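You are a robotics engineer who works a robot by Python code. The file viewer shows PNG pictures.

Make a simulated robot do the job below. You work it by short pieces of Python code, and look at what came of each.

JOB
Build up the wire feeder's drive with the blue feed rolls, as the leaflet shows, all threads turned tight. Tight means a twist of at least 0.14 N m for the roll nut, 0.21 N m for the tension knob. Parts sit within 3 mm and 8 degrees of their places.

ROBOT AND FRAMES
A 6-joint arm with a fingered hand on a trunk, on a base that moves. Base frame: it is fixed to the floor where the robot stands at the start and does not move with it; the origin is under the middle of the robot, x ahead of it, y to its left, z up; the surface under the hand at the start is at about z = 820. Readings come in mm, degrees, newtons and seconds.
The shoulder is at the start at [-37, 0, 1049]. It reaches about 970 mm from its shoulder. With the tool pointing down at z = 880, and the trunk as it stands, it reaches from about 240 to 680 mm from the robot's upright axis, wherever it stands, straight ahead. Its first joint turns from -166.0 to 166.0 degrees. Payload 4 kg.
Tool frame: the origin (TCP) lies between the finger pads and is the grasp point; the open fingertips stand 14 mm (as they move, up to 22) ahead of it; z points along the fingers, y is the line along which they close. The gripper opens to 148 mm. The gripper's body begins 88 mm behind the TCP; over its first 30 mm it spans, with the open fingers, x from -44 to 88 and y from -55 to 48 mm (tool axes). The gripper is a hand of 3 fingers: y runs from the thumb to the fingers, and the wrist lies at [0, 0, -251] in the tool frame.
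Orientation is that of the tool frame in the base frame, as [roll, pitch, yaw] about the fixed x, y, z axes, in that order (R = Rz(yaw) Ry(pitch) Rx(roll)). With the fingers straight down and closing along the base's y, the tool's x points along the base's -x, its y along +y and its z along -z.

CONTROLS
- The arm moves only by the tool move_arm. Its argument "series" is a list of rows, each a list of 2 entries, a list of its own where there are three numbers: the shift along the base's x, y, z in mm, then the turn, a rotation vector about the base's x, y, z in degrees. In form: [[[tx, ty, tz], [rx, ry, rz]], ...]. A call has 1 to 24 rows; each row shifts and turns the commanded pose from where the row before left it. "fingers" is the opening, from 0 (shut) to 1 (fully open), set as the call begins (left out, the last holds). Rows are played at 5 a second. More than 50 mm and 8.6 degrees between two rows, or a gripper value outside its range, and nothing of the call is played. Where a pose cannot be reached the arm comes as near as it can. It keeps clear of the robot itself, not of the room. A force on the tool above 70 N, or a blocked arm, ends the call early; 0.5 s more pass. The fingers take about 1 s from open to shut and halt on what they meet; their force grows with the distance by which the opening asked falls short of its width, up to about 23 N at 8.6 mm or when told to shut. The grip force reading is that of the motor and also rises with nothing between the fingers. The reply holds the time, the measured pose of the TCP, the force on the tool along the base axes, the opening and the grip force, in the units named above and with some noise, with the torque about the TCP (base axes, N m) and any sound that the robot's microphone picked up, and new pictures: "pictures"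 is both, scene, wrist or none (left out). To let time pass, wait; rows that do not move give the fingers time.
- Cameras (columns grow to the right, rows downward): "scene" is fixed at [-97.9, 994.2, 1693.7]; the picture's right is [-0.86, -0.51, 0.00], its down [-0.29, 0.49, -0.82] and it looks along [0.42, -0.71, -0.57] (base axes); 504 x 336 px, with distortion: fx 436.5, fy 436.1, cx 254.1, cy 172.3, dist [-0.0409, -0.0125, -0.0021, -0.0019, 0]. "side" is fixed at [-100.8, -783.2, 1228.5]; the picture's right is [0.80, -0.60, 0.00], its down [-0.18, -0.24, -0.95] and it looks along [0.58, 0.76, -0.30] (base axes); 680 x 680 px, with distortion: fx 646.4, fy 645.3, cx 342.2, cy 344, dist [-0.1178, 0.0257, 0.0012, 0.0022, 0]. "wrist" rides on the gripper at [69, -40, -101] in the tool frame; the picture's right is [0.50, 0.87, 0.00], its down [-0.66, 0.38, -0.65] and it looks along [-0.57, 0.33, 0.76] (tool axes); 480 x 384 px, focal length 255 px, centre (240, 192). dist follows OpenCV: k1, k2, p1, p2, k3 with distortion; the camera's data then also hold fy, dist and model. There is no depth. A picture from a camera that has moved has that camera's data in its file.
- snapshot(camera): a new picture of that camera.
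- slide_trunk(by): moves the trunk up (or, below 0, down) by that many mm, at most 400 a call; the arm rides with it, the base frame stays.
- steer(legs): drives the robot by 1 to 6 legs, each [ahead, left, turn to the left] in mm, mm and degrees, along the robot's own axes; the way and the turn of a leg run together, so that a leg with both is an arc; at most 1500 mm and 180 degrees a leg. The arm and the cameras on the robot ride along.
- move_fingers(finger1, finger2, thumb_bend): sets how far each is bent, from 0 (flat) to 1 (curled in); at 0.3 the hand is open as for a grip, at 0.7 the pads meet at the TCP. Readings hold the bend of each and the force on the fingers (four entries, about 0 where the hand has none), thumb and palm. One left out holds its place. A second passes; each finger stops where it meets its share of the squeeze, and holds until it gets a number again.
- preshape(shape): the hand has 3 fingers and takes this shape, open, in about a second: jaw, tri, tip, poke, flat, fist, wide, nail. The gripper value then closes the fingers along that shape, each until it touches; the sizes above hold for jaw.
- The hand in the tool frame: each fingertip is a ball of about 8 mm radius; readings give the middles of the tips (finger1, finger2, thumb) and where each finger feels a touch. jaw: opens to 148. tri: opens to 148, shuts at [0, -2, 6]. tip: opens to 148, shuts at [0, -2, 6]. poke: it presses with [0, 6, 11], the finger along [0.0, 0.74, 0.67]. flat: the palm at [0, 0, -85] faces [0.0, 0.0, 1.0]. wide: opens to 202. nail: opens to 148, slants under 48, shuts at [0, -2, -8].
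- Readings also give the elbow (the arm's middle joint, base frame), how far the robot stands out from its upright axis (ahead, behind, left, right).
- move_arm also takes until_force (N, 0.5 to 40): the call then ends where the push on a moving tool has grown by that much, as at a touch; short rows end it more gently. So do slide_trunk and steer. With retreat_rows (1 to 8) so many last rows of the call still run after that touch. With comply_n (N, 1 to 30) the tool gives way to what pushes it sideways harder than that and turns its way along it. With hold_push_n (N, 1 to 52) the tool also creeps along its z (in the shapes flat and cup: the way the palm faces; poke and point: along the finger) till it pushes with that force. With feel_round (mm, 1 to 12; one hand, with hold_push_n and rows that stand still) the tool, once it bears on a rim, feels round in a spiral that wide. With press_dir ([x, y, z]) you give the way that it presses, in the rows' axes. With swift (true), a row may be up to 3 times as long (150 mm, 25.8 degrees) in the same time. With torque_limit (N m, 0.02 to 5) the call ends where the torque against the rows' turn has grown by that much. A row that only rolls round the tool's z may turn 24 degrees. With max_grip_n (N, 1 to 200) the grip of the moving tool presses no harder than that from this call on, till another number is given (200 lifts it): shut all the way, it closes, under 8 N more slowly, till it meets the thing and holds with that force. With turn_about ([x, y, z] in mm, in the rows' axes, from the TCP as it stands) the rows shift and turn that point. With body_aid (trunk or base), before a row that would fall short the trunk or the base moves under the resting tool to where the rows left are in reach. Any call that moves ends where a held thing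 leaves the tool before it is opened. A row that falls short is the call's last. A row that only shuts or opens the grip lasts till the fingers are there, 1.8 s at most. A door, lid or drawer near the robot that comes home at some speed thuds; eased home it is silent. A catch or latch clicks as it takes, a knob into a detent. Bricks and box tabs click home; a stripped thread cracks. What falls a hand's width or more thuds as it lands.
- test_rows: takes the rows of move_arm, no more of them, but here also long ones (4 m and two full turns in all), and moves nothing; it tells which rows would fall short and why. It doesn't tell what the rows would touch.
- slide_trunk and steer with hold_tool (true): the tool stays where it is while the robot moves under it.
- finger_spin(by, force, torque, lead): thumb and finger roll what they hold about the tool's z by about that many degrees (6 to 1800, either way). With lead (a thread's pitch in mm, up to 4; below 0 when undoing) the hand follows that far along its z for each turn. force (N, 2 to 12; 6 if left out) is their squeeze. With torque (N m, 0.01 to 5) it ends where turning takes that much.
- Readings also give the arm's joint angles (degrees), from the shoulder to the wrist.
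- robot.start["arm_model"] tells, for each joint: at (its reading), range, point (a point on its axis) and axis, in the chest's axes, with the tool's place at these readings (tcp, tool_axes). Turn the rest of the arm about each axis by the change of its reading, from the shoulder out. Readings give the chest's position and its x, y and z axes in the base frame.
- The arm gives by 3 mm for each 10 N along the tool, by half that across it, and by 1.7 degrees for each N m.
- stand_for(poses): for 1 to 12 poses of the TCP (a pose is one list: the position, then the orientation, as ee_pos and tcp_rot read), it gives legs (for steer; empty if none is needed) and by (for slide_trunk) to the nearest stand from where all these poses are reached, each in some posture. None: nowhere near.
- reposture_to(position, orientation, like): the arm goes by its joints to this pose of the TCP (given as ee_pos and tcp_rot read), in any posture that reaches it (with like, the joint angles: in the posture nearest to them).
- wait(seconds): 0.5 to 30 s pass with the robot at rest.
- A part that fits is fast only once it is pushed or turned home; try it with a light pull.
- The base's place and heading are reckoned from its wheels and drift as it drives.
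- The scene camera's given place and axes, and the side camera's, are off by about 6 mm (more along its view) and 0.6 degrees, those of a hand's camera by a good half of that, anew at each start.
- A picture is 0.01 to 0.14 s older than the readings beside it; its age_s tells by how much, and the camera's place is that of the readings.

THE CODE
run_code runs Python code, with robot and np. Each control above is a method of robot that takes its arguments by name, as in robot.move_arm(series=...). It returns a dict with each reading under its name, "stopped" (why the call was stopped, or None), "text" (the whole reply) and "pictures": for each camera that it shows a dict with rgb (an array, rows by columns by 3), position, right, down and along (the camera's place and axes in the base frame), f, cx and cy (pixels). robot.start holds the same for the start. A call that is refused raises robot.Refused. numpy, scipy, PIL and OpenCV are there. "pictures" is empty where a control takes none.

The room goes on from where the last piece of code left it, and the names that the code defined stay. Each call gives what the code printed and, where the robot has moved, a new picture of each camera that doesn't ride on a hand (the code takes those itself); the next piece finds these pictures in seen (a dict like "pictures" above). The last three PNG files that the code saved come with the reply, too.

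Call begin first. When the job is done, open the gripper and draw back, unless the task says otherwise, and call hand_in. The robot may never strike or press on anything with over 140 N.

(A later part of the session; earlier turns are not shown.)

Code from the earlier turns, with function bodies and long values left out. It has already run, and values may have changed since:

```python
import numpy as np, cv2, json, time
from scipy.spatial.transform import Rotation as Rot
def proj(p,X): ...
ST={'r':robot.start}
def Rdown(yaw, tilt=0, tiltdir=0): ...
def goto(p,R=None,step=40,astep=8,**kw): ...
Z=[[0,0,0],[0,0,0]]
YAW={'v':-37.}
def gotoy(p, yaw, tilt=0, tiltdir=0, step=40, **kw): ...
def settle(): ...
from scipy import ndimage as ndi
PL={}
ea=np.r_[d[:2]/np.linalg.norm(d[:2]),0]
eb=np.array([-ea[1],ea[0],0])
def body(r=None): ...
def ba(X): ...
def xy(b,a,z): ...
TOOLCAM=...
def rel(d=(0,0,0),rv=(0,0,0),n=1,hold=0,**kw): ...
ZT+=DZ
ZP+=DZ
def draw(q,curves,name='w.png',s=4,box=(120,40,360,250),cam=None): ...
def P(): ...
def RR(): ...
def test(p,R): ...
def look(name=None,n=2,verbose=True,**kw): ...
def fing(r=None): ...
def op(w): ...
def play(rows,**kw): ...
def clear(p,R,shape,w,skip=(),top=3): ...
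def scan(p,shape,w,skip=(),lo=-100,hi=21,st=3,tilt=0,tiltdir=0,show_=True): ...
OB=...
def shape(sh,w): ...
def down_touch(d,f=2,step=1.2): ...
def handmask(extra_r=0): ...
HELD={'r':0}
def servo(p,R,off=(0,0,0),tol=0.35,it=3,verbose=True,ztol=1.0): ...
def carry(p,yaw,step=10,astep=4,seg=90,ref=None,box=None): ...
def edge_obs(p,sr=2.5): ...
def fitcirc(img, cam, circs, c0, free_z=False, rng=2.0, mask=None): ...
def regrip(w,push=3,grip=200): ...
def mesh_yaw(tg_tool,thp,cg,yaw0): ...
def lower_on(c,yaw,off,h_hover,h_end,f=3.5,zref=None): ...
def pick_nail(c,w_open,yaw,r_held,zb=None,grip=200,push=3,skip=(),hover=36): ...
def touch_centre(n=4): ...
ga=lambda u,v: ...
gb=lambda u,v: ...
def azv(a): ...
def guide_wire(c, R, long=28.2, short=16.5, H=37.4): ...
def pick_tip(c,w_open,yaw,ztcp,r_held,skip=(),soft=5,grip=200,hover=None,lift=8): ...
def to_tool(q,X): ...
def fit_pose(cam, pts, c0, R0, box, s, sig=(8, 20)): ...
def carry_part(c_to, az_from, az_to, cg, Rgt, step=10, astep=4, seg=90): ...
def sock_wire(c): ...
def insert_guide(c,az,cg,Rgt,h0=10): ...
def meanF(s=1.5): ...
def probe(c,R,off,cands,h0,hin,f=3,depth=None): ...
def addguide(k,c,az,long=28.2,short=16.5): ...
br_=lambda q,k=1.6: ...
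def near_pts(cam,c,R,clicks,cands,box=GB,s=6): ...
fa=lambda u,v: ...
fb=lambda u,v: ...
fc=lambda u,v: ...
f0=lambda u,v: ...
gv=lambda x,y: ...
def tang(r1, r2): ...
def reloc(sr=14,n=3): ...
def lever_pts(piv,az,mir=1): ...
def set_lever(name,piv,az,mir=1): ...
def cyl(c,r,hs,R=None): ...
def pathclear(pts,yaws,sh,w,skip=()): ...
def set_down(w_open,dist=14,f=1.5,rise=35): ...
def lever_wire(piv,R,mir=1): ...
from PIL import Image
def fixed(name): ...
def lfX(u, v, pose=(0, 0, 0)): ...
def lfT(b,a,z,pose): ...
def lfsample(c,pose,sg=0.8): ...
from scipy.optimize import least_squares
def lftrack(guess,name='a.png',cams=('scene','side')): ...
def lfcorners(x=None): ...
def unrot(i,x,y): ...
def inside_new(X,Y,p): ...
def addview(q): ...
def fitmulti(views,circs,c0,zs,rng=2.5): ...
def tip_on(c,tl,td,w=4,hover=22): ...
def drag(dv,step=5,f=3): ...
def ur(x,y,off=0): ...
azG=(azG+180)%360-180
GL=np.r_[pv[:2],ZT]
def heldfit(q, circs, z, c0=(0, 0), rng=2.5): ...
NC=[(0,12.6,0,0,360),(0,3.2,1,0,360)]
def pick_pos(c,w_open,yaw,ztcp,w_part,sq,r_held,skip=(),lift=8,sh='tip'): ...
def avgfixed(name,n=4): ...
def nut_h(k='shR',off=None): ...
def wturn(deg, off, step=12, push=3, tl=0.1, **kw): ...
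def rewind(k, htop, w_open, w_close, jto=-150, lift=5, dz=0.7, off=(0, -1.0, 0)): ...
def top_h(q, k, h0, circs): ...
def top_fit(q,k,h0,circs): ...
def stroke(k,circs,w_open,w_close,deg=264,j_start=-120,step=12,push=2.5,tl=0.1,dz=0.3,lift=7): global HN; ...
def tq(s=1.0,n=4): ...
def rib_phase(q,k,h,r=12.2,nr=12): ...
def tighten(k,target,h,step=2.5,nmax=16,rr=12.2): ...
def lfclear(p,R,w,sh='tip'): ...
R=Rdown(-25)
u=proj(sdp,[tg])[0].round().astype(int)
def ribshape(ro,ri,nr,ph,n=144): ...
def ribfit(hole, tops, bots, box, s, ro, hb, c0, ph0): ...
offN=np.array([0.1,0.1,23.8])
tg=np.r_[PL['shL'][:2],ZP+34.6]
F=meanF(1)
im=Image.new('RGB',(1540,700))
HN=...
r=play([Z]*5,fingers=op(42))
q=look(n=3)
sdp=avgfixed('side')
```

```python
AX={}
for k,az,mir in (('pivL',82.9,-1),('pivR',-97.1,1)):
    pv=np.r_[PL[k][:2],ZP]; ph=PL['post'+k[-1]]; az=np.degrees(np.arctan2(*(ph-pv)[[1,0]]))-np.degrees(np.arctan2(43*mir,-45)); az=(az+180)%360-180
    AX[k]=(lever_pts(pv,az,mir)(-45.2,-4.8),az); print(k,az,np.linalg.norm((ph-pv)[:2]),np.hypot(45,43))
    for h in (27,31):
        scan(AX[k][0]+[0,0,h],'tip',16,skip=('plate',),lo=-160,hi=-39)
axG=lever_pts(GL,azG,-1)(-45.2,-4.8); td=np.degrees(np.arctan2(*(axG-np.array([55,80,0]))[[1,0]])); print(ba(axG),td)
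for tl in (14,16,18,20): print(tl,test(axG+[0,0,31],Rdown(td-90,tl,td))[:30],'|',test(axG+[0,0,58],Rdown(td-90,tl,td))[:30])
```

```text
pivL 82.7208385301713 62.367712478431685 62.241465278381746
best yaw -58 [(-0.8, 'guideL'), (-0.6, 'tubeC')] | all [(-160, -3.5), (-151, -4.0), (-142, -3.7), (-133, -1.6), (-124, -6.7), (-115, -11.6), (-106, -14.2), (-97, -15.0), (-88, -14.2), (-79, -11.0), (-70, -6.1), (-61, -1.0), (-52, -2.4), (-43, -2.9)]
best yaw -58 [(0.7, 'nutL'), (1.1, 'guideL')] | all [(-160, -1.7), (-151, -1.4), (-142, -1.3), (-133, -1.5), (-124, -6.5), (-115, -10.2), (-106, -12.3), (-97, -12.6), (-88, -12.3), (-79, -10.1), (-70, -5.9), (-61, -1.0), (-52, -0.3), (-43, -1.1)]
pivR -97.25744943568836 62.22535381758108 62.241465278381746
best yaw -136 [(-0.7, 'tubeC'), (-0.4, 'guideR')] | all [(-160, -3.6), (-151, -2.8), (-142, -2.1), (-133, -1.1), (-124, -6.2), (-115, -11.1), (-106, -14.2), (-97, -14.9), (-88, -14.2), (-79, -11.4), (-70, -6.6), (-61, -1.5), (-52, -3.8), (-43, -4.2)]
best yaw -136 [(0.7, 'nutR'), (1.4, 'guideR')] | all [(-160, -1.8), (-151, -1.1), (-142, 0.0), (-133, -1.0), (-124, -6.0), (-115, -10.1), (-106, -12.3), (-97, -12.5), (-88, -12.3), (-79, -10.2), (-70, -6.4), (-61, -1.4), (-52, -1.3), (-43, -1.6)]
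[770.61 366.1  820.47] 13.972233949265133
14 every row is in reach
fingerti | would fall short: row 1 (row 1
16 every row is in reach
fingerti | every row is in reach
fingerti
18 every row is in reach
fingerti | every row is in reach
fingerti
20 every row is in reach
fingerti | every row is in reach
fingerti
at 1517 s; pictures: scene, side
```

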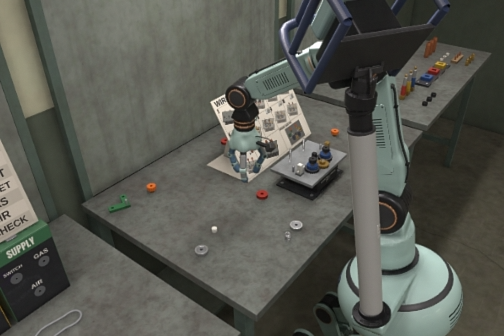

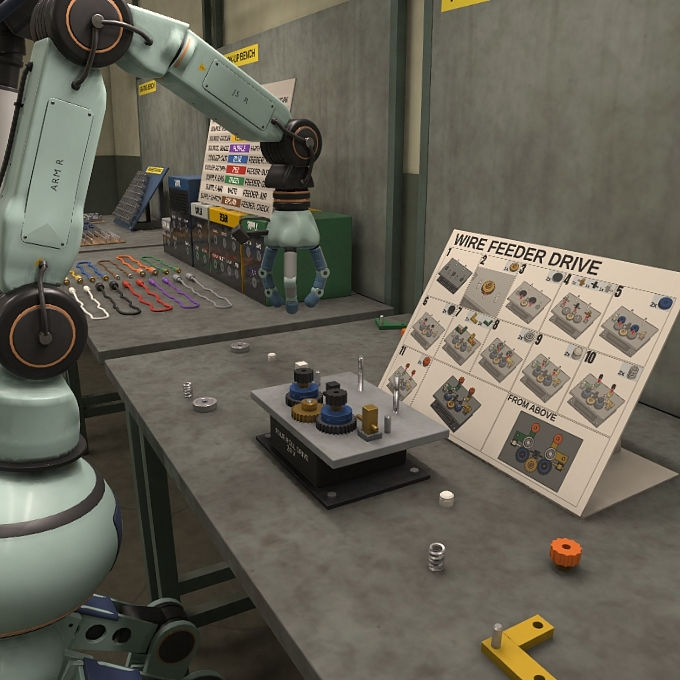

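```python
RG=Rdown(td-90,17,td); offG=np.array([0,0,6.])
shape('tip',22); gotoy(xy(620,300,930),-60); gotoy(axG+[0,0,62]-RG.apply(offG),td-90,17,td); settle(); q=look(n=3)
def lever_fit(q,piv,az,mir,z=None):
    z=piv[2] if z is None else z; L_=lever_pts(np.r_[piv[:2],z],az,mir); m=handmask(0)
    a,sa=fitcirc(q['rgb'],q,[(0,4.3,1,0,360)],L_(0,0,9.8),rng=3,mask=m); b,sb=fitcirc(q['rgb'],q,[(0,4.3,1,0,360)],L_(-45,43,9.8),rng=3,mask=m)
    az2=np.degrees(np.arctan2(*(b-a)[[1,0]]))-np.degrees(np.arctan2(43*mir,-45)); az2=az+(az2-az+180)%360-180
    print('  holes',a,round(sa,2),b,round(sb,2),'dist',round(np.linalg.norm(b-a),2),'az',round(az2,2)); return np.r_[a[:2],z],az2
g2,a2=lever_fit(q,GL,azG,-1)
draw(q,lever_wire(GL,Rot.from_euler('z',azG,degrees=True),-1),'w.png',4,(120,10,360,210))
```

```text
tool [810.74 267.15 888.78] lean [16.55  4.1 ] yaw -76.02 n 72  read [808.58 267.74 889.34]
  holes [838.03 303.53 830.27] 0.93 [851.23 242.42 830.27] 0.84 dist 62.52 az 58.49
at 1523 s; pictures: scene, side, w.png
```

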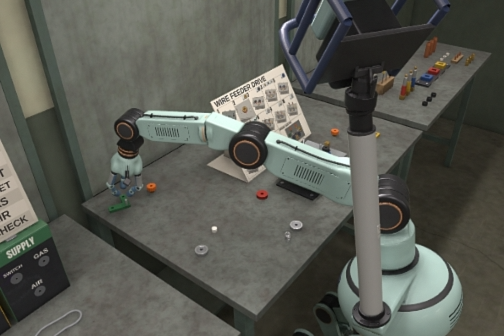

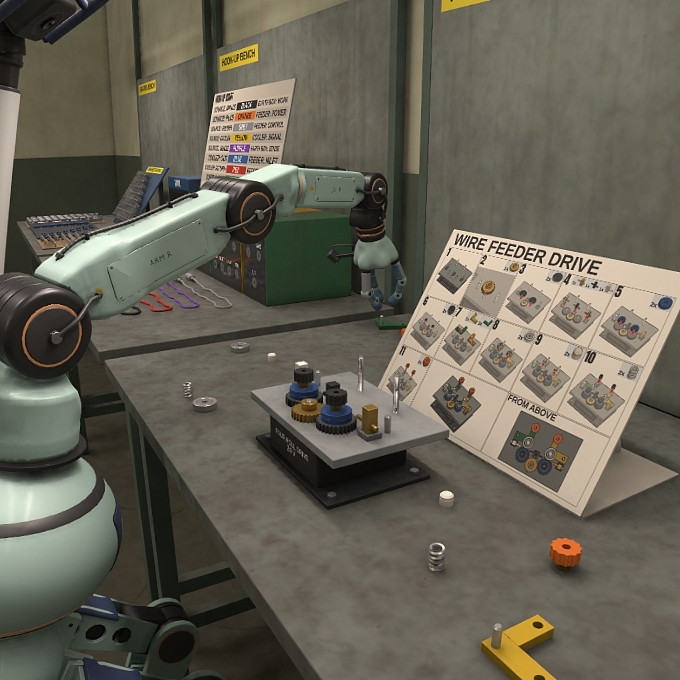

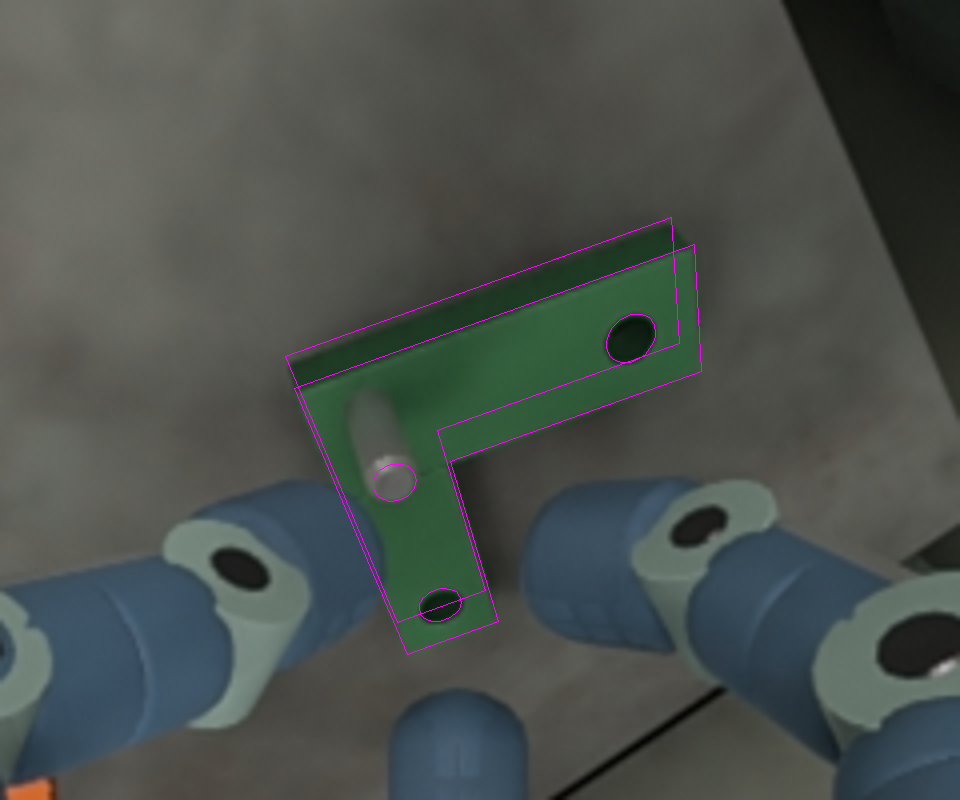

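```python
axG=lever_pts(g2,a2,-1)(-45.2,-4.8)
servo(axG+[0,0,45],RG,off=offG,tol=0.5,it=2); rel((0,0,-20),n=8,until_force=3); q=servo(axG+[0,0,25],RG,off=offG,tol=0.5,it=2)
play([Z]*8,fingers=0.0,max_grip_n=3); fing(); qa=look()
d=xy(650,330,0)-axG; d[2]=0; n=int(np.linalg.norm(d)/5)
r=rel(d*0.25,n=n//4); fing(); qb=look()
r=rel(d*0.75,n=n-n//4); fing(); qc=look()
im=Image.new('RGB',(1440,400)); [im.paste(draw(q,[],None,2,(120,50,360,250)),(480*i,0)) for i,q in enumerate((qa,qb,qc))]; im.save('w.png')
```

```text
servo err [0.7  0.02 0.05] rot [-0.11  0.26  0.02] iters 2 n 60 med 0.61
  servo err [-0.33  0.21  0.76] rot [0.02 0.23 0.01] iters 1 n 50 med 0.59
  width 4.6 grip 3.3 ff [2.8, 2.6, 0.0, 0.1, 3.2, 0.1] tips [[8.9, 5.6, 6.1], [-9.3, 5.0, 6.3], [-0.1, -9.6, 5.5]] touch [[4.5, 3.1, 5.1], [-2.7, 1.6, 4.9], [0.0, -4.5, 8.1]] F [-0.05, 0.0, 0.1] T [0.04, 0.02, -0.04]
  tool [808.87 266.95 850.46] lean [16.45  4.02] yaw -76.03 n 52  read [806.68 267.44 849.34]
  width 4.8 grip 3.4 ff [2.9, 2.9, 0.1, 0.1, 3.1, 0.0] tips [[8.4, 4.6, 5.7], [-8.0, 4.7, 6.7], [-0.1, -9.6, 5.5]] touch [[3.1, 3.4, 4.7], [-2.7, 1.6, 5.0], [-0.2, -4.2, 8.5]] F [-1.1, -0.5, -0.6] T [0.02, 0.03, -0.02]
  tool [777.02 262.01 849.98] lean [16.44  4.02] yaw -75.94 n 65  read [775.37 262.82 849.44]
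  width 4.6 grip 2.8 ff [3.1, 2.8, 0.0, 0.0, 3.4, 0.1] tips [[8.6, 6.0, 5.7], [-9.4, 4.8, 5.5], [-0.1, -9.6, 5.5]] touch [[3.7, 3.5, 5.5], [-3.2, 2.1, 5.2], [0.8, -3.6, 8.7]] F [-0.7, 0.1, -0.3] T [-0.02, 0.07, 0.01]
  tool [684.75 246.42 850.13] lean [16.51  4.07] yaw -76.02 n 170  read [683.03 246.53 849.64]
at 1536 s; pictures: scene, side, w.png
```

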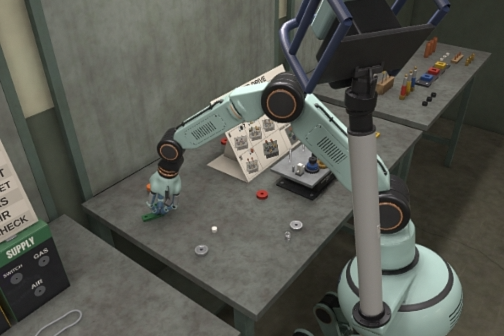

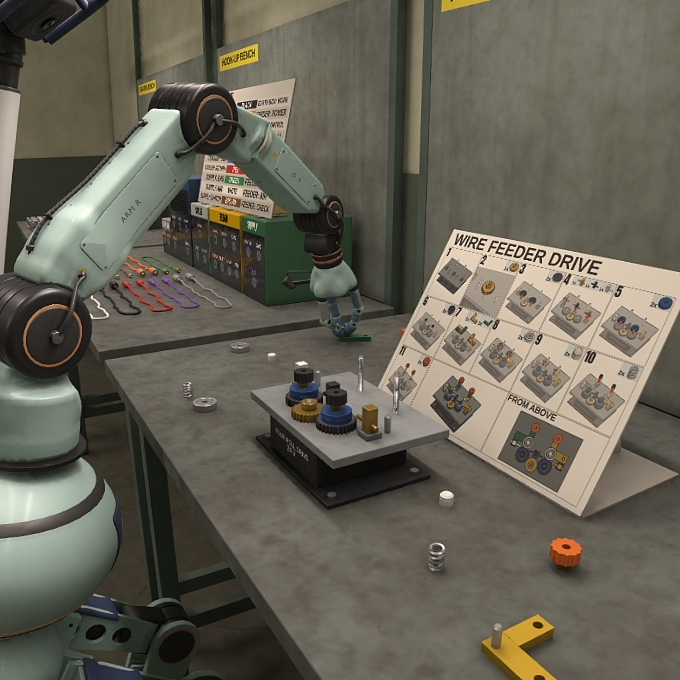

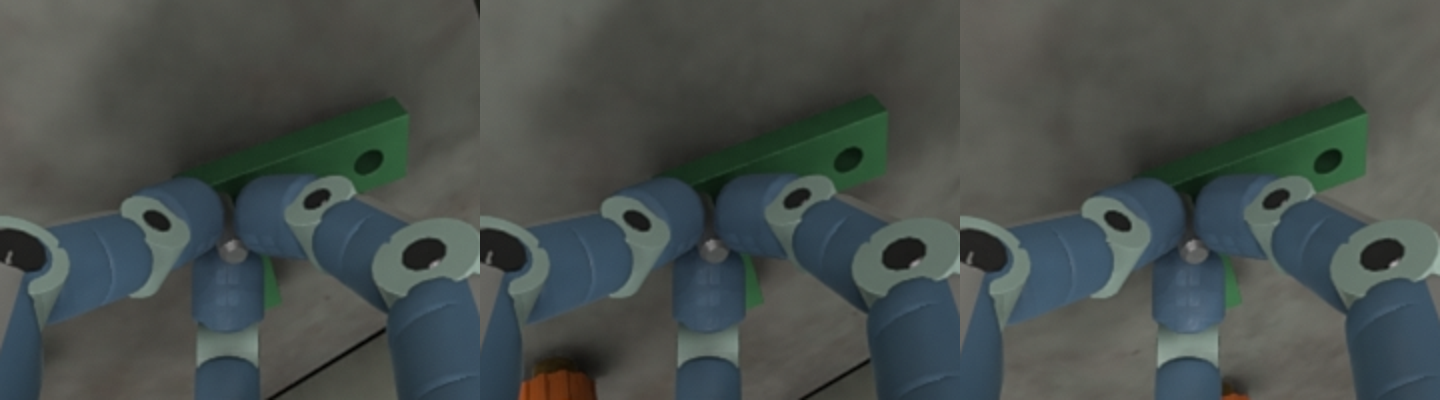

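```python
play([Z]*5,fingers=op(24),max_grip_n=200); fing(); rel((0,0,45),n=6)
g2=g2+d; axG=axG+d
gotoy(axG+[0,0,85],-140); gotoy(axG+[0,0,66],-202); settle(); body(); q=look(n=3)
g2,a2=lever_fit(q,g2,a2,-1); axG=lever_pts(g2,a2,-1)(-45.2,-4.8); set_lever('gl',g2,a2,-1)
draw(q,lever_wire(g2,Rot.from_euler('z',a2,degrees=True),-1),'w.png',4,(120,0,360,200))
```

```text
width 24.3 grip 0.1 ff [0.0, 0.0, 0.1, 0.0, 0.0, 0.1] tips [[17.0, 10.6, 5.4], [-16.4, 9.4, 5.9], [0.5, -21.3, 6.4]] touch None F [-0.03, 0.16, 0.02] T [-0.02, -0.04, -0.02]
{'ee_pos': [686.9, 248.3, 886.0], 'joint angles': [-22.8, 40.3, 0.0, 57.1, -4.7, 72.1, 129.0], 'trunk travel left (down, up)': [-149.0, 167.0], 'robot x, y, heading': [91.5, 70.3, -6.5], 'stands out': [676.0, 316.0, 353.0, 260.0], 'chest position': [24.5, 84.6, 1005.8], 'chest axes': [[0.974, -0.1128, -0.1963], [0.1151, 0.9934, 0.0], [0.195, -0.0226, 0.9806]]} None
  tool [687.72 246.11 886.54] lean [ 0.03 -0.1 ] yaw 158.14 n 370  read [685.53 247.33 886.04]
  holes [714.87 282.5  830.27] 0.98 [727.92 221.56 830.27] 0.99 dist 62.32 az 58.38
at 1545 s; pictures: scene, side, w.png
```

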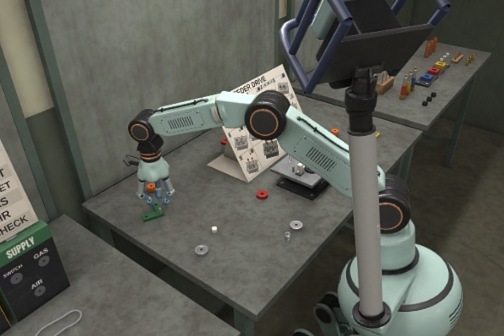

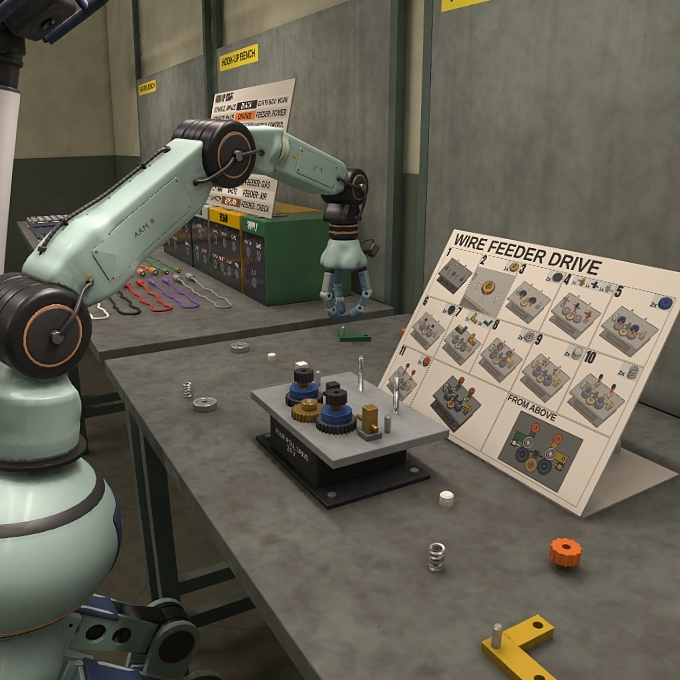

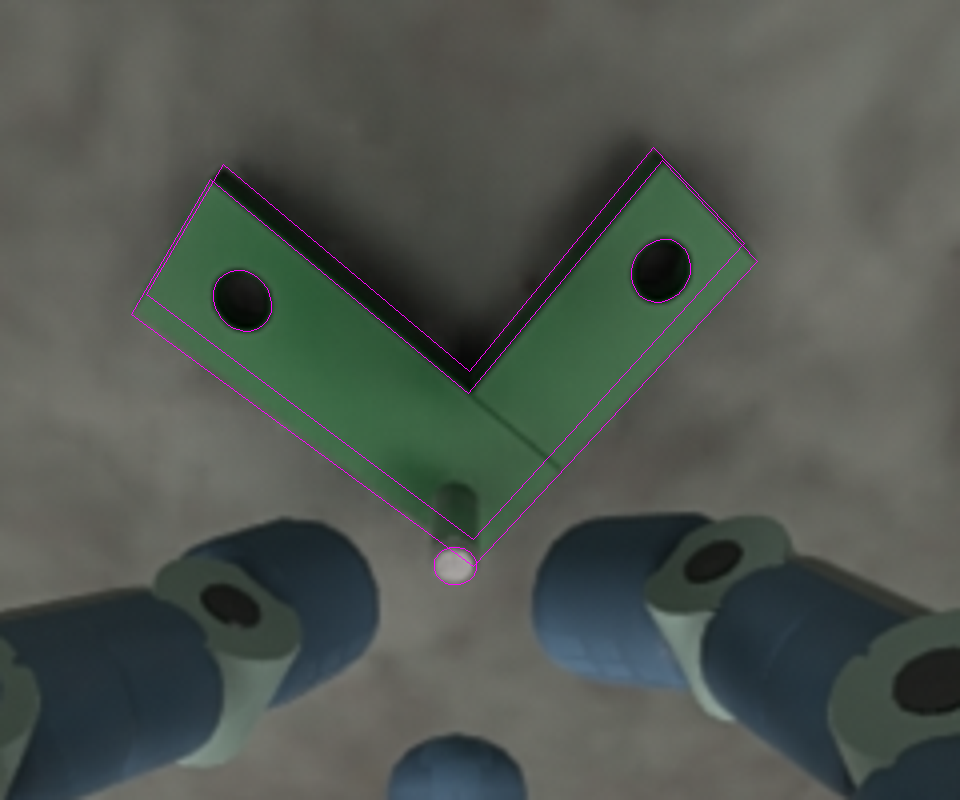

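```python
ypick=a2-260.7
q0,q1=pick_tip(axG,20,ypick,ZT+28,0,skip=('gl',),soft=4,grip=200,hover=ZT+54,lift=8)
def lever_edges(mir):
    o=np.array([(11.9,11),(11.9,-12.3),(-55.1,-12.3),(-54.9,53),(-34.8,53),(-34.8,11),(11.9,11)])*[1,mir]; E=[]
    for i in range(6):
        a,b=o[i],o[i+1]; L_=np.linalg.norm(b-a); t_=(b-a)/L_
        for s in np.arange(2.5,L_-2,2.0): E.append((*(a+t_*s),9.8,t_[1],-t_[0],0,0))
    for c in ((0,0),(-45,43*mir)):
        for t in np.radians(np.arange(0,360,15)): E.append((c[0]+4.3*np.cos(t),c[1]+4.3*np.sin(t),9.8,np.cos(t),np.sin(t),0,1))
    return np.array(E)
def edge_fit(img,cam,E,c,R,mask,prior,rngs=(4,2,1.5)):
    g=cv2.GaussianBlur(np.log(img.astype('f4')+12),(0,0),0.7)
    for rg in rngs:
        X=c+R.apply(E[:,:3]); u=proj(cam,X); n=proj(cam,X+R.apply(E[:,3:6])*0.5)-u
        t3=np.cross(E[:,3:6],[0,0,1.]); tt=proj(cam,X+R.apply(t3)*0.5)-u; tt/=np.linalg.norm(tt,axis=1)[:,None]; n=n-(n*tt).sum(1)[:,None]*tt; n/=np.linalg.norm(n,axis=1)[:,None]
        ss=np.arange(-rg-0.5,rg+0.51,0.25); Pp=u[:,None]+n[:,None]*ss[None,:,None]-.5
        v=np.stack([ndi.map_coordinates(g[...,k],[Pp[...,1],Pp[...,0]],order=1,mode='nearest') for k in range(3)],-1); v=np.exp(v)**0.8
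        dv=np.linalg.norm(v[:,4:]-v[:,:-4],axis=2); sm=ss[2:-2]; j=(dv*np.exp(-(sm/rg)**2/2)).argmax(1); st=dv[np.arange(len(j)),j]
        ok=(mask[np.clip(u[:,1].astype(int),0,383),np.clip(u[:,0].astype(int),0,479)]>0)&(st>1.5)&(j>0)&(j<len(sm)-1)
        tgt=(u+n*sm[j][:,None])[ok]; nn=n[ok]; Eo=E[ok,:3]
        def res(x):
            R2=Rot.from_rotvec(np.radians(x[3:]))*R; c2=c+x[:3]
            return np.r_[((proj(cam,c2+R2.apply(Eo))-tgt)*nn).sum(1)/0.5,prior(c2,R2)]
        so=least_squares(res,np.zeros(6),loss='soft_l1'); c=c+so.x[:3]; R=Rot.from_rotvec(np.radians(so.x[3:]))*R
    return c,R,int(ok.sum()),float(np.median(np.abs(so.fun[:ok.sum()]))*0.5)
LV={}
def held_lever(q,mir,init=None,verbose=True):
    c,R=init if init is not None else (LV['c'],LV['R'])
    def prior(c2,R2):
        a=c2+R2.apply([-45.2,-4.8*mir,22.5]); return np.r_[(a[:2]-LV.get('g',np.zeros(2)))/0.25,(a[2]-5.5)/1.5]
    c,R,n,m=edge_fit(q['rgb'],TOOLCAM,lever_edges(mir),c,R,handmask(0),prior); LV.update(c=c,R=R)
    Rw=q['TR']*R; up=Rw.apply([0,0,1]); ux=Rw.apply([1,0,0])
    if verbose: print('  lever in hand: axle',c+R.apply([-45.2,-4.8*mir,22.5]),'n',n,'med',round(m,2),'| world tilt',np.degrees(up[:2]),'az',round(np.degrees(np.arctan2(ux[1],ux[0])),2),'pivot z',round((q['T']+q['TR'].apply(c))[2],1))
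    return c,R
tp=np.mean([settle()['fingertips'] for i in range(4)],0); LV['g']=tp[:,:2].mean(0); print(LV['g'],touch_centre())
q=look(n=3); c,Rl=held_lever(q,-1,(to_tool(q1,g2),q1['TR'].inv()*Rot.from_euler('z',a2,degrees=True)))
draw(q,lever_wire(c,Rl,-1),'w.png',4,(110,20,370,230),cam=TOOLCAM)
```

```text
clear [(77.0, 'knob2'), (135.1, 'cap2'), (155.4, 'bear2')]
  servo err [-0.59  0.02 -0.09] rot [-0.31 -0.21  0.01] iters 2 n 317 med 0.23
  servo err [-0.03  0.15  0.64] rot [-0.36 -0.27  0.04] iters 0 n 112 med 0.5
  width 4.6 grip 3.9 ff [3.4, 3.5, 0.1, 0.0, 3.4, 0.1] tips [[9.4, 5.0, 5.2], [-8.7, 5.1, 5.4], [0.2, -8.4, 6.7]] touch [[4.1, 3.4, 6.3], [-3.6, 1.9, 6.0], [1.9, -3.1, 6.5]] F [-0.03, 0.17, 0.1] T [-0.02, -0.02, -0.01]
  width 5.0 grip 23.5 ff [20.7, 18.6, 0.0, 0.1, 19.3, 0.0] tips [[9.2, 5.3, 5.8], [-8.0, 4.5, 5.3], [0.2, -7.3, 3.8]] touch [[4.1, 3.3, 5.1], [-3.3, 3.0, 4.6], [0.6, -2.8, 4.9]] F [0.09, -0.09, -0.04] T [-0.02, 0.0, -0.03]
  tool [687.08 246.43 847.65] lean [-0.19  0.32] yaw 157.67 n 116  read [685.44 248.13 847.84]
  width 5.1 grip 23.2 ff [21.2, 19.6, 0.0, 0.0, 19.3, 0.0] tips [[9.2, 5.3, 5.8], [-7.4, 3.3, 5.1], [0.2, -7.3, 3.8]] touch [[4.4, 3.0, 4.6], [-2.9, 2.9, 5.3], [0.6, -3.4, 5.3]] F [-0.17, 0.27, -0.68] T [0.02, 0.0, 0.01]
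[0.62 0.46] (array([0.24, 1.44]), 4.086208867324382, array([5.2 , 4.65, 4.75]))
  tool [687.28 246.53 856.62] lean [-0.22  0.3 ] yaw 157.67 n 215  read [685.43 247.33 856.64]
  lever in hand: axle [0.23 1.48 4.14] n 139 med 0.24 | world tilt [-0.84 -0.59] az 58.3 pivot z 830.8
at 1559 s; pictures: scene, side, w.png
```

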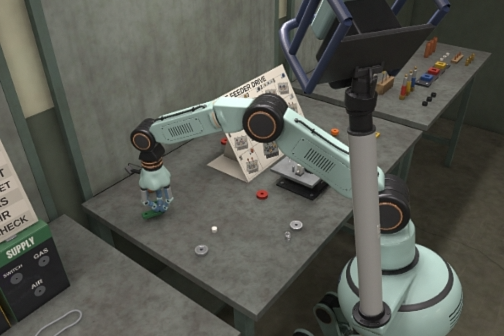

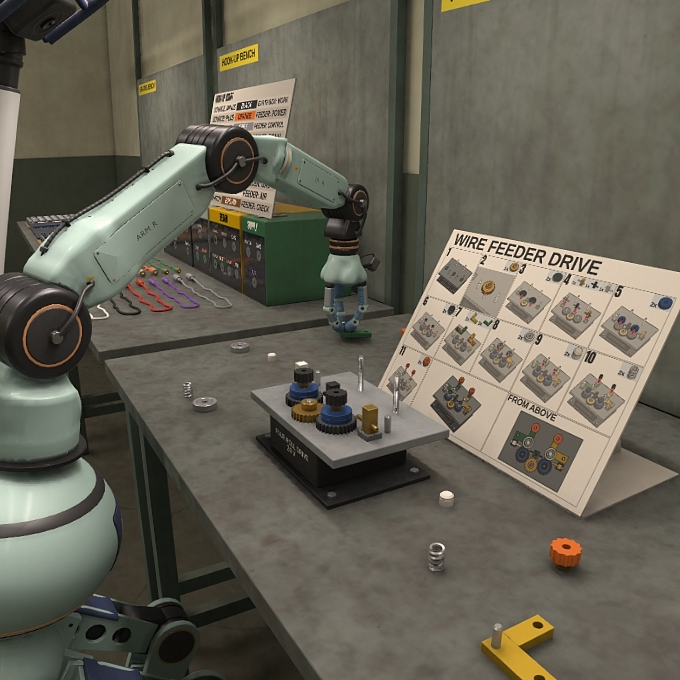

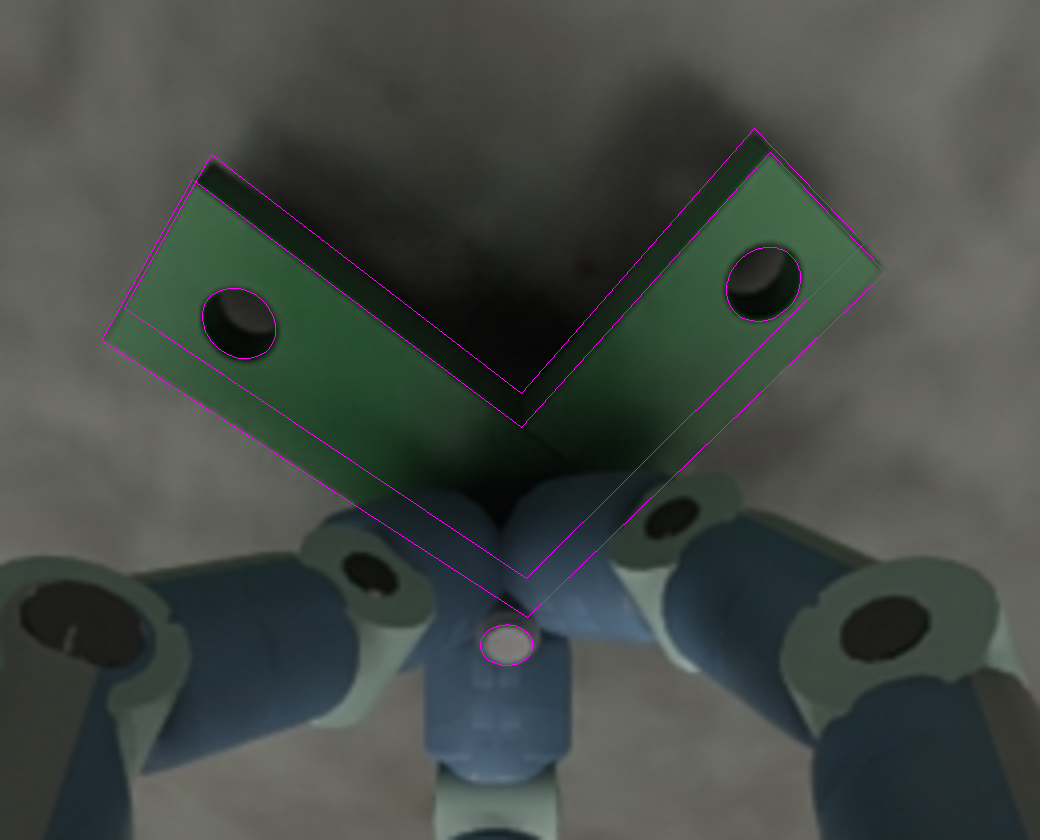

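```python
for k in ('glm','gls','glx'): OB.pop(k)
def lever_target(k,mir,h):
    # tool pose that puts the held lever level, bottom at plate height h, with its holes over the pins
    az=AX[k][1]; Rw=Rot.from_euler('z',az,degrees=True); mid=np.r_[(PL[k][:2]+PL['post'+k[-1]][:2])/2,ZP+h]
    off=LV['c']+LV['R'].apply([-22.5,21.5*mir,0]); return mid,Rw*LV['R'].inv(),off
def lever_err(q,k,mir):
    Rw=q['TR']*LV['R']; c=q['T']+q['TR'].apply(LV['c']); a=c-np.r_[PL[k][:2],ZP]; b=c+Rw.apply([-45,43*mir,0])-np.r_[PL['post'+k[-1]][:2],ZP]
    print('  pivot hole a,b,h',np.array([a@ea,a@eb,a[2]]),'post hole',np.array([b@ea,b@eb,b[2]])); return a,b
rel((0,0,12),n=3); z=P()[2]
for p,yw in [(xy(560,200,z),-195),(xy(410,140,z),-182),(xy(400,110,ZP+88),-178),(AX['pivL'][0]+[0,0,88],-178)]:
    carry(p,yw); q=look(verbose=False); held_lever(q,-1)
tg,Rt,off=lever_target('pivL',-1,54); goto(tg-Rt.apply(off),Rt,step=5,astep=2); q=servo(tg,Rt,off=off); held_lever(q,-1); lever_err(q,'pivL',-1)
draw(q,lever_wire(LV['c'],LV['R'],-1),'w.png',4,(110,20,370,230),cam=TOOLCAM)
```

```text
at [633. 188. 868.] w 5.4 ff 22.9 21.3 18.5
   at [580. 130. 868.] w 5.0 ff 22.6 21.1 18.8
  lever in hand: axle [0.   1.61 4.5 ] n 137 med 0.23 | world tilt [-0.69  0.22] az 65.45 pivot z 842.3
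   at [502. 109. 868.] w 5.0 ff 22.6 21.1 18.6
   at [424.  89. 869.] w 5.0 ff 22.8 21.3 18.7
  lever in hand: axle [0.36 1.66 4.11] n 140 med 0.25 | world tilt [-1.28 -0.17] az 78.68 pivot z 842.6
   at [417.  73. 924.] w 4.6 ff 22.5 21.0 18.3
   at [410.  60. 979.] w 4.6 ff 22.5 21.0 18.3
  lever in hand: axle [0.32 1.44 4.29] n 138 med 0.23 | world tilt [-1.98  0.24] az 81.93 pivot z 952.8
   at [400.  -1. 979.] w 4.6 ff 22.5 21.1 18.2
   at [391. -63. 979.] w 4.7 ff 23.1 21.4 19.0
   at [ 381. -126.  978.] w 4.7 ff 23.2 21.3 18.8
  lever in hand: axle [0.33 1.68 4.28] n 140 med 0.24 | world tilt [-1.83 -0.9 ] az 81.84 pivot z 952.1
  servo err [-0.07  0.07  0.42] rot [ 0.05  0.14 -0.08] iters 1 n 167 med 0.17
  lever in hand: axle [0.25 1.64 4.34] n 139 med 0.24 | world tilt [-0.29 -0.1 ] az 82.54 pivot z 944.3
  pivot hole a,b,h [ 0.08  0.26 53.59] post hole [ 0.12  0.03 53.69]
at 1583 s; pictures: scene, side, w.png
```

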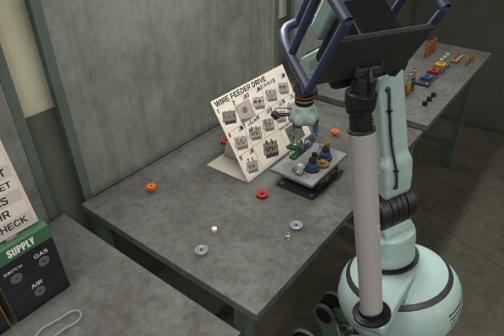

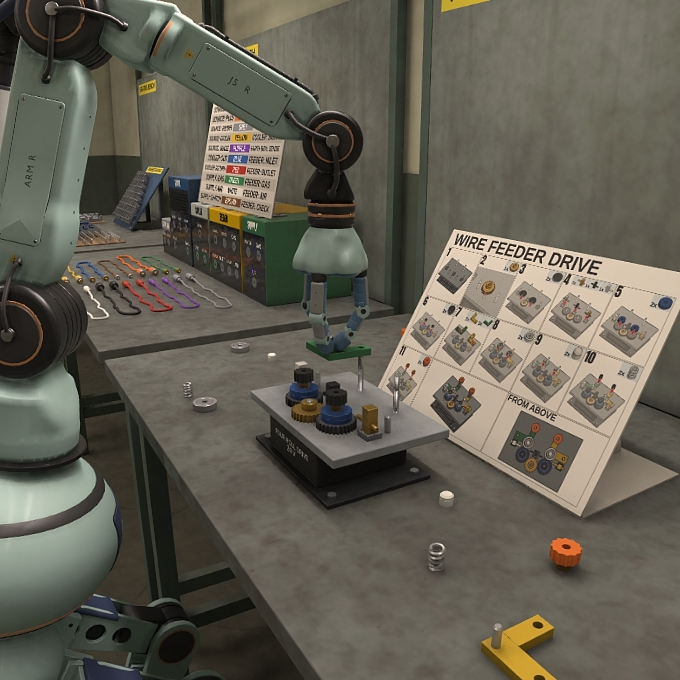

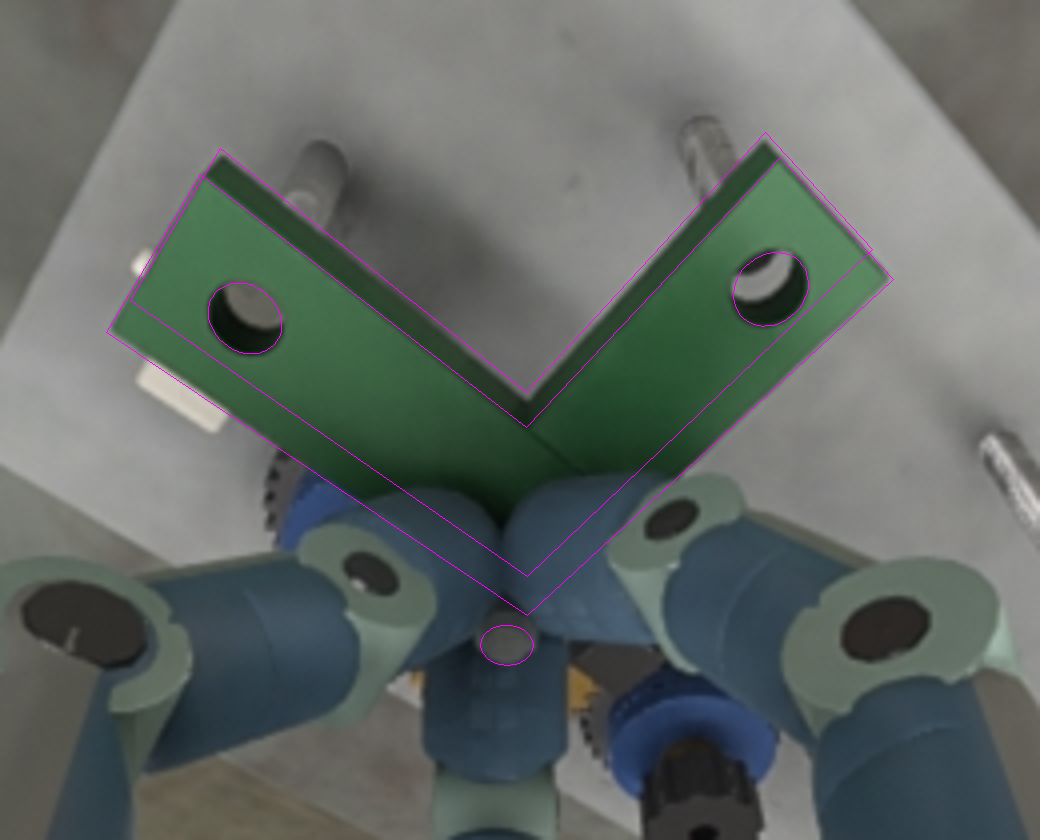

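```python
def lever_down(k,mir,hs,f=1.8):
    q=look(verbose=False); held_lever(q,mir,verbose=False); a,b=lever_err(q,k,mir)
    for h in hs:
        r=down_touch((a[2]+b[2])/2-h,f,step=1.0); settle(); q=look(verbose=False); held_lever(q,mir); a,b=lever_err(q,k,mir); print('  F',ST['r']['mean force'],'T',ST['r']['ft_torque'],'n',q['nloc'])
        if r['stopped']: break
        if h>20:
            tg,Rt,off=lever_target(k,mir,h); q=servo(tg,Rt,off=off,it=2); held_lever(q,mir,verbose=False); a,b=lever_err(q,k,mir)
    return q,(a[2]+b[2])/2
q,h=lever_down('pivL',-1,[44,34,25,16])
draw(q,lever_wire(LV['c'],LV['R'],-1),'w.png',4,(110,20,370,230),cam=TOOLCAM)
```

```text
pivot hole a,b,h [ 0.08  0.28 53.62] post hole [ 0.14  0.03 53.69]
  lever in hand: axle [0.29 1.73 4.4 ] n 138 med 0.24 | world tilt [-0.38 -0.28] az 82.63 pivot z 934.6
  pivot hole a,b,h [ 0.13  0.22 43.98] post hole [ 0.1   0.06 43.97]
  F [0.11, -0.05, -0.49] T [0.01, 0.02, 0.01] n 167
  servo err [-0.13  0.12  0.04] rot [-0.27  0.37  0.09] iters 0 n 169 med 0.14
  pivot hole a,b,h [ 0.1   0.24 44.  ] post hole [ 0.08  0.08 43.96]
  lever in hand: axle [0.27 1.71 4.21] n 133 med 0.28 | world tilt [ 0.12 -0.46] az 82.23 pivot z 925.4
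  pivot hole a,b,h [-0.22  0.35 34.76] post hole [ 0.05 -0.13 34.27]
  F [-0.06, -0.16, -0.76] T [0.01, 0.0, 0.01] n 155
  servo err [-0.05  0.04  0.58] rot [-0.07  0.18 -0.02] iters 1 n 153 med 0.16
  pivot hole a,b,h [ 0.04  0.36 32.99] post hole [ 0.    0.21 33.89]
  lever in hand: axle [0.44 1.82 4.09] n 138 med 0.26 | world tilt [-0.08 -0.02] az 82.89 pivot z 916.3
  pivot hole a,b,h [ 0.54 -0.38 25.64] post hole [ 0.32 -0.33 25.67]
  F [0.47, -0.05, -0.82] T [-0.04, 0.04, -0.01] n 134
  servo err [ 0.02 -0.82  0.56] rot [-0.06  0.13 -0.14] iters 2 n 131 med 0.17
  pivot hole a,b,h [-0.55  0.33 24.12] post hole [-0.43  0.02 24.74]
  lever in hand: axle [0.33 1.79 4.23] n 137 med 0.26 | world tilt [-0.74  0.18] az 82.84 pivot z 907.3
  pivot hole a,b,h [ 0.21  0.02 16.67] post hole [ 0.03  0.02 17.31]
  F [0.24, 0.08, -0.56] T [0.02, 0.01, 0.0] n 125
at 1597 s; pictures: scene, side, w.png
```

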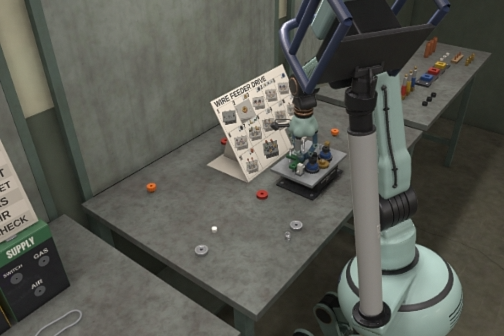

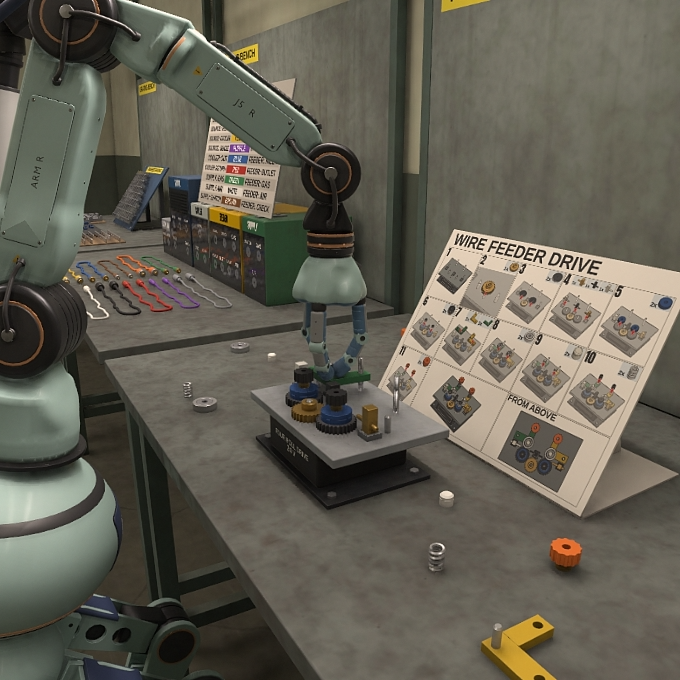

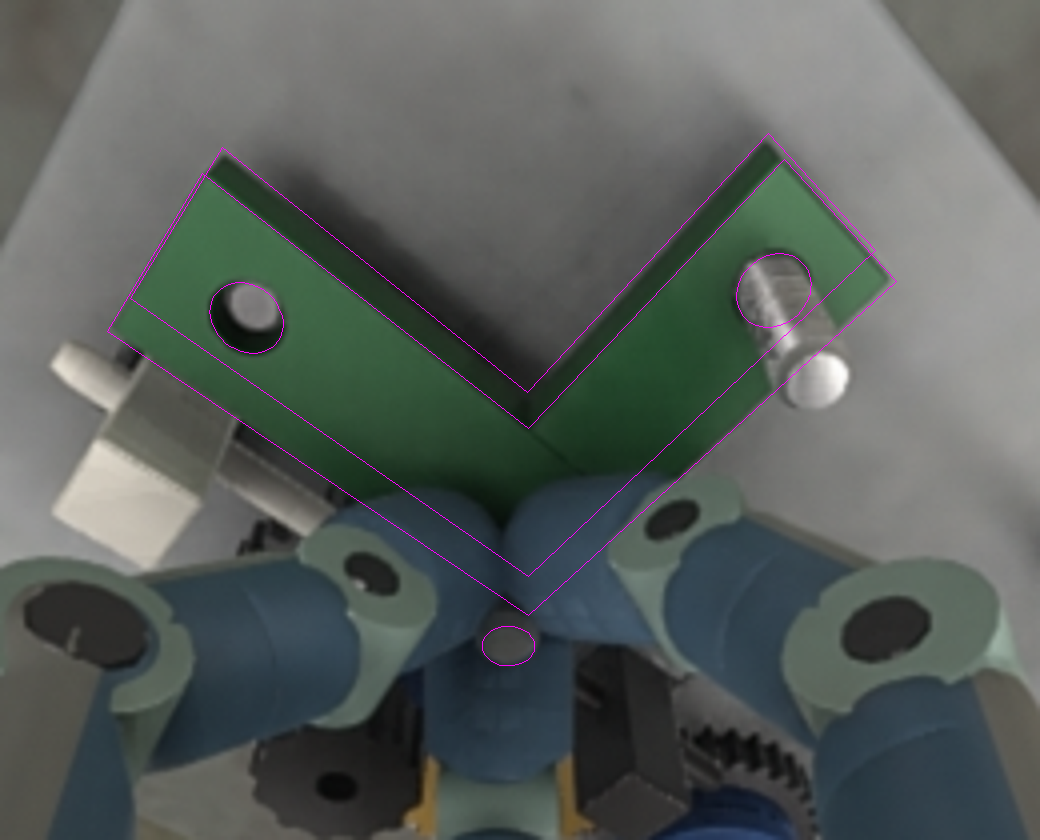

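```python
print([ (hh,clear(P()-[0,0,h-hh],RR(),'tip',4,('plate',),2)) for hh in (8,4,0)])
q,h=lever_down('pivL',-1,[5,-1.5],f=2.2); fing()
if h<9:
    r=play([Z]*5,fingers=op(15)); fing()
    rel((0,0,24),n=10,until_force=3); rel((0,0,25),n=3); play([Z]*3,fingers=op(50)); q=look(n=3)
    for z in (0,1,2): lever_fit(q,PL['pivL'],82.7,-1,z=ZP+z)
    set_lever('gl',np.r_[PL['pivL'][:2],ZP],AX['pivL'][1],-1)
draw(q,lever_wire(np.r_[PL['pivL'][:2],ZP],Rot.from_euler('z',AX['pivL'][1],degrees=True),-1),'w.png',4,(110,0,370,210))
```

```text
[(8, [(1.0, 'nutL'), (5.0, 'guideL')]), (4, [(-0.0, 'nutL'), (2.8, 'guideL')]), (0, [(-0.1, 'nutL'), (1.5, 'guideL')])]
  pivot hole a,b,h [ 0.23  0.   16.6 ] post hole [ 0.03  0.02 17.35]
  lever in hand: axle [0.42 1.69 4.05] n 133 med 0.26 | world tilt [-0.55  0.62] az 82.6 pivot z 894.8
  pivot hole a,b,h [-0.08 -0.1   4.14] post hole [-0.08 -0.29  5.03]
  F [-0.08, -0.07, -0.71] T [0.0, 0.04, 0.0] n 97
STOPPED stopped in row 7: the force on the tool changed by as much as was asked; the commanded pose now lies on the row's line, as far along as the tool got
  lever in hand: axle [0.45 1.52 3.75] n 135 med 0.28 | world tilt [-2.44 -0.42] az 82.86 pivot z 890.9
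  pivot hole a,b,h [-0.36  0.77  0.24] post hole [-0.54  0.75  1.45]
  F [0.15, -0.24, 0.19] T [-0.01, -0.02, 0.0] n 160
  width 5.3 grip 23.0 ff [23.1, 21.3, 0.0, 0.0, 18.2, 0.0] tips [[7.6, 4.5, 5.6], [-6.4, 5.0, 5.4], [-0.3, -6.9, 4.2]] touch [[4.1, 3.2, 5.1], [-1.9, 2.7, 5.8], [0.0, -2.8, 4.1]] F [0.15, -0.24, 0.19] T [-0.01, -0.02, 0.0]
  width 14.8 grip 0.0 ff [0.1, 0.0, 0.1, 0.0, 0.1, 0.0] tips [[13.5, 7.8, 5.7], [-12.9, 7.7, 5.7], [-0.3, -15.5, 6.3]] touch None F [0.06, -0.02, 0.4] T [0.01, 0.01, 0.01]
  tool [ 380.82 -124.03  964.97] lean [-1.2  -0.83] yaw -176.84 n 125  read [ 379.56 -123.06  964.44]
  holes [393.36 -81.14 900.47] 0.2 [ 431.99 -135.34  900.47] 0.09 dist 66.56 az 81.78
  holes [393.66 -81.14 901.47] 0.2 [ 432.09 -135.34  901.47] 0.09 dist 66.44 az 81.64
  holes [394.16 -81.14 902.47] 0.19 [ 432.09 -135.34  902.47] 0.1 dist 66.16 az 81.29
at 1610 s; pictures: scene, side, w.png
```

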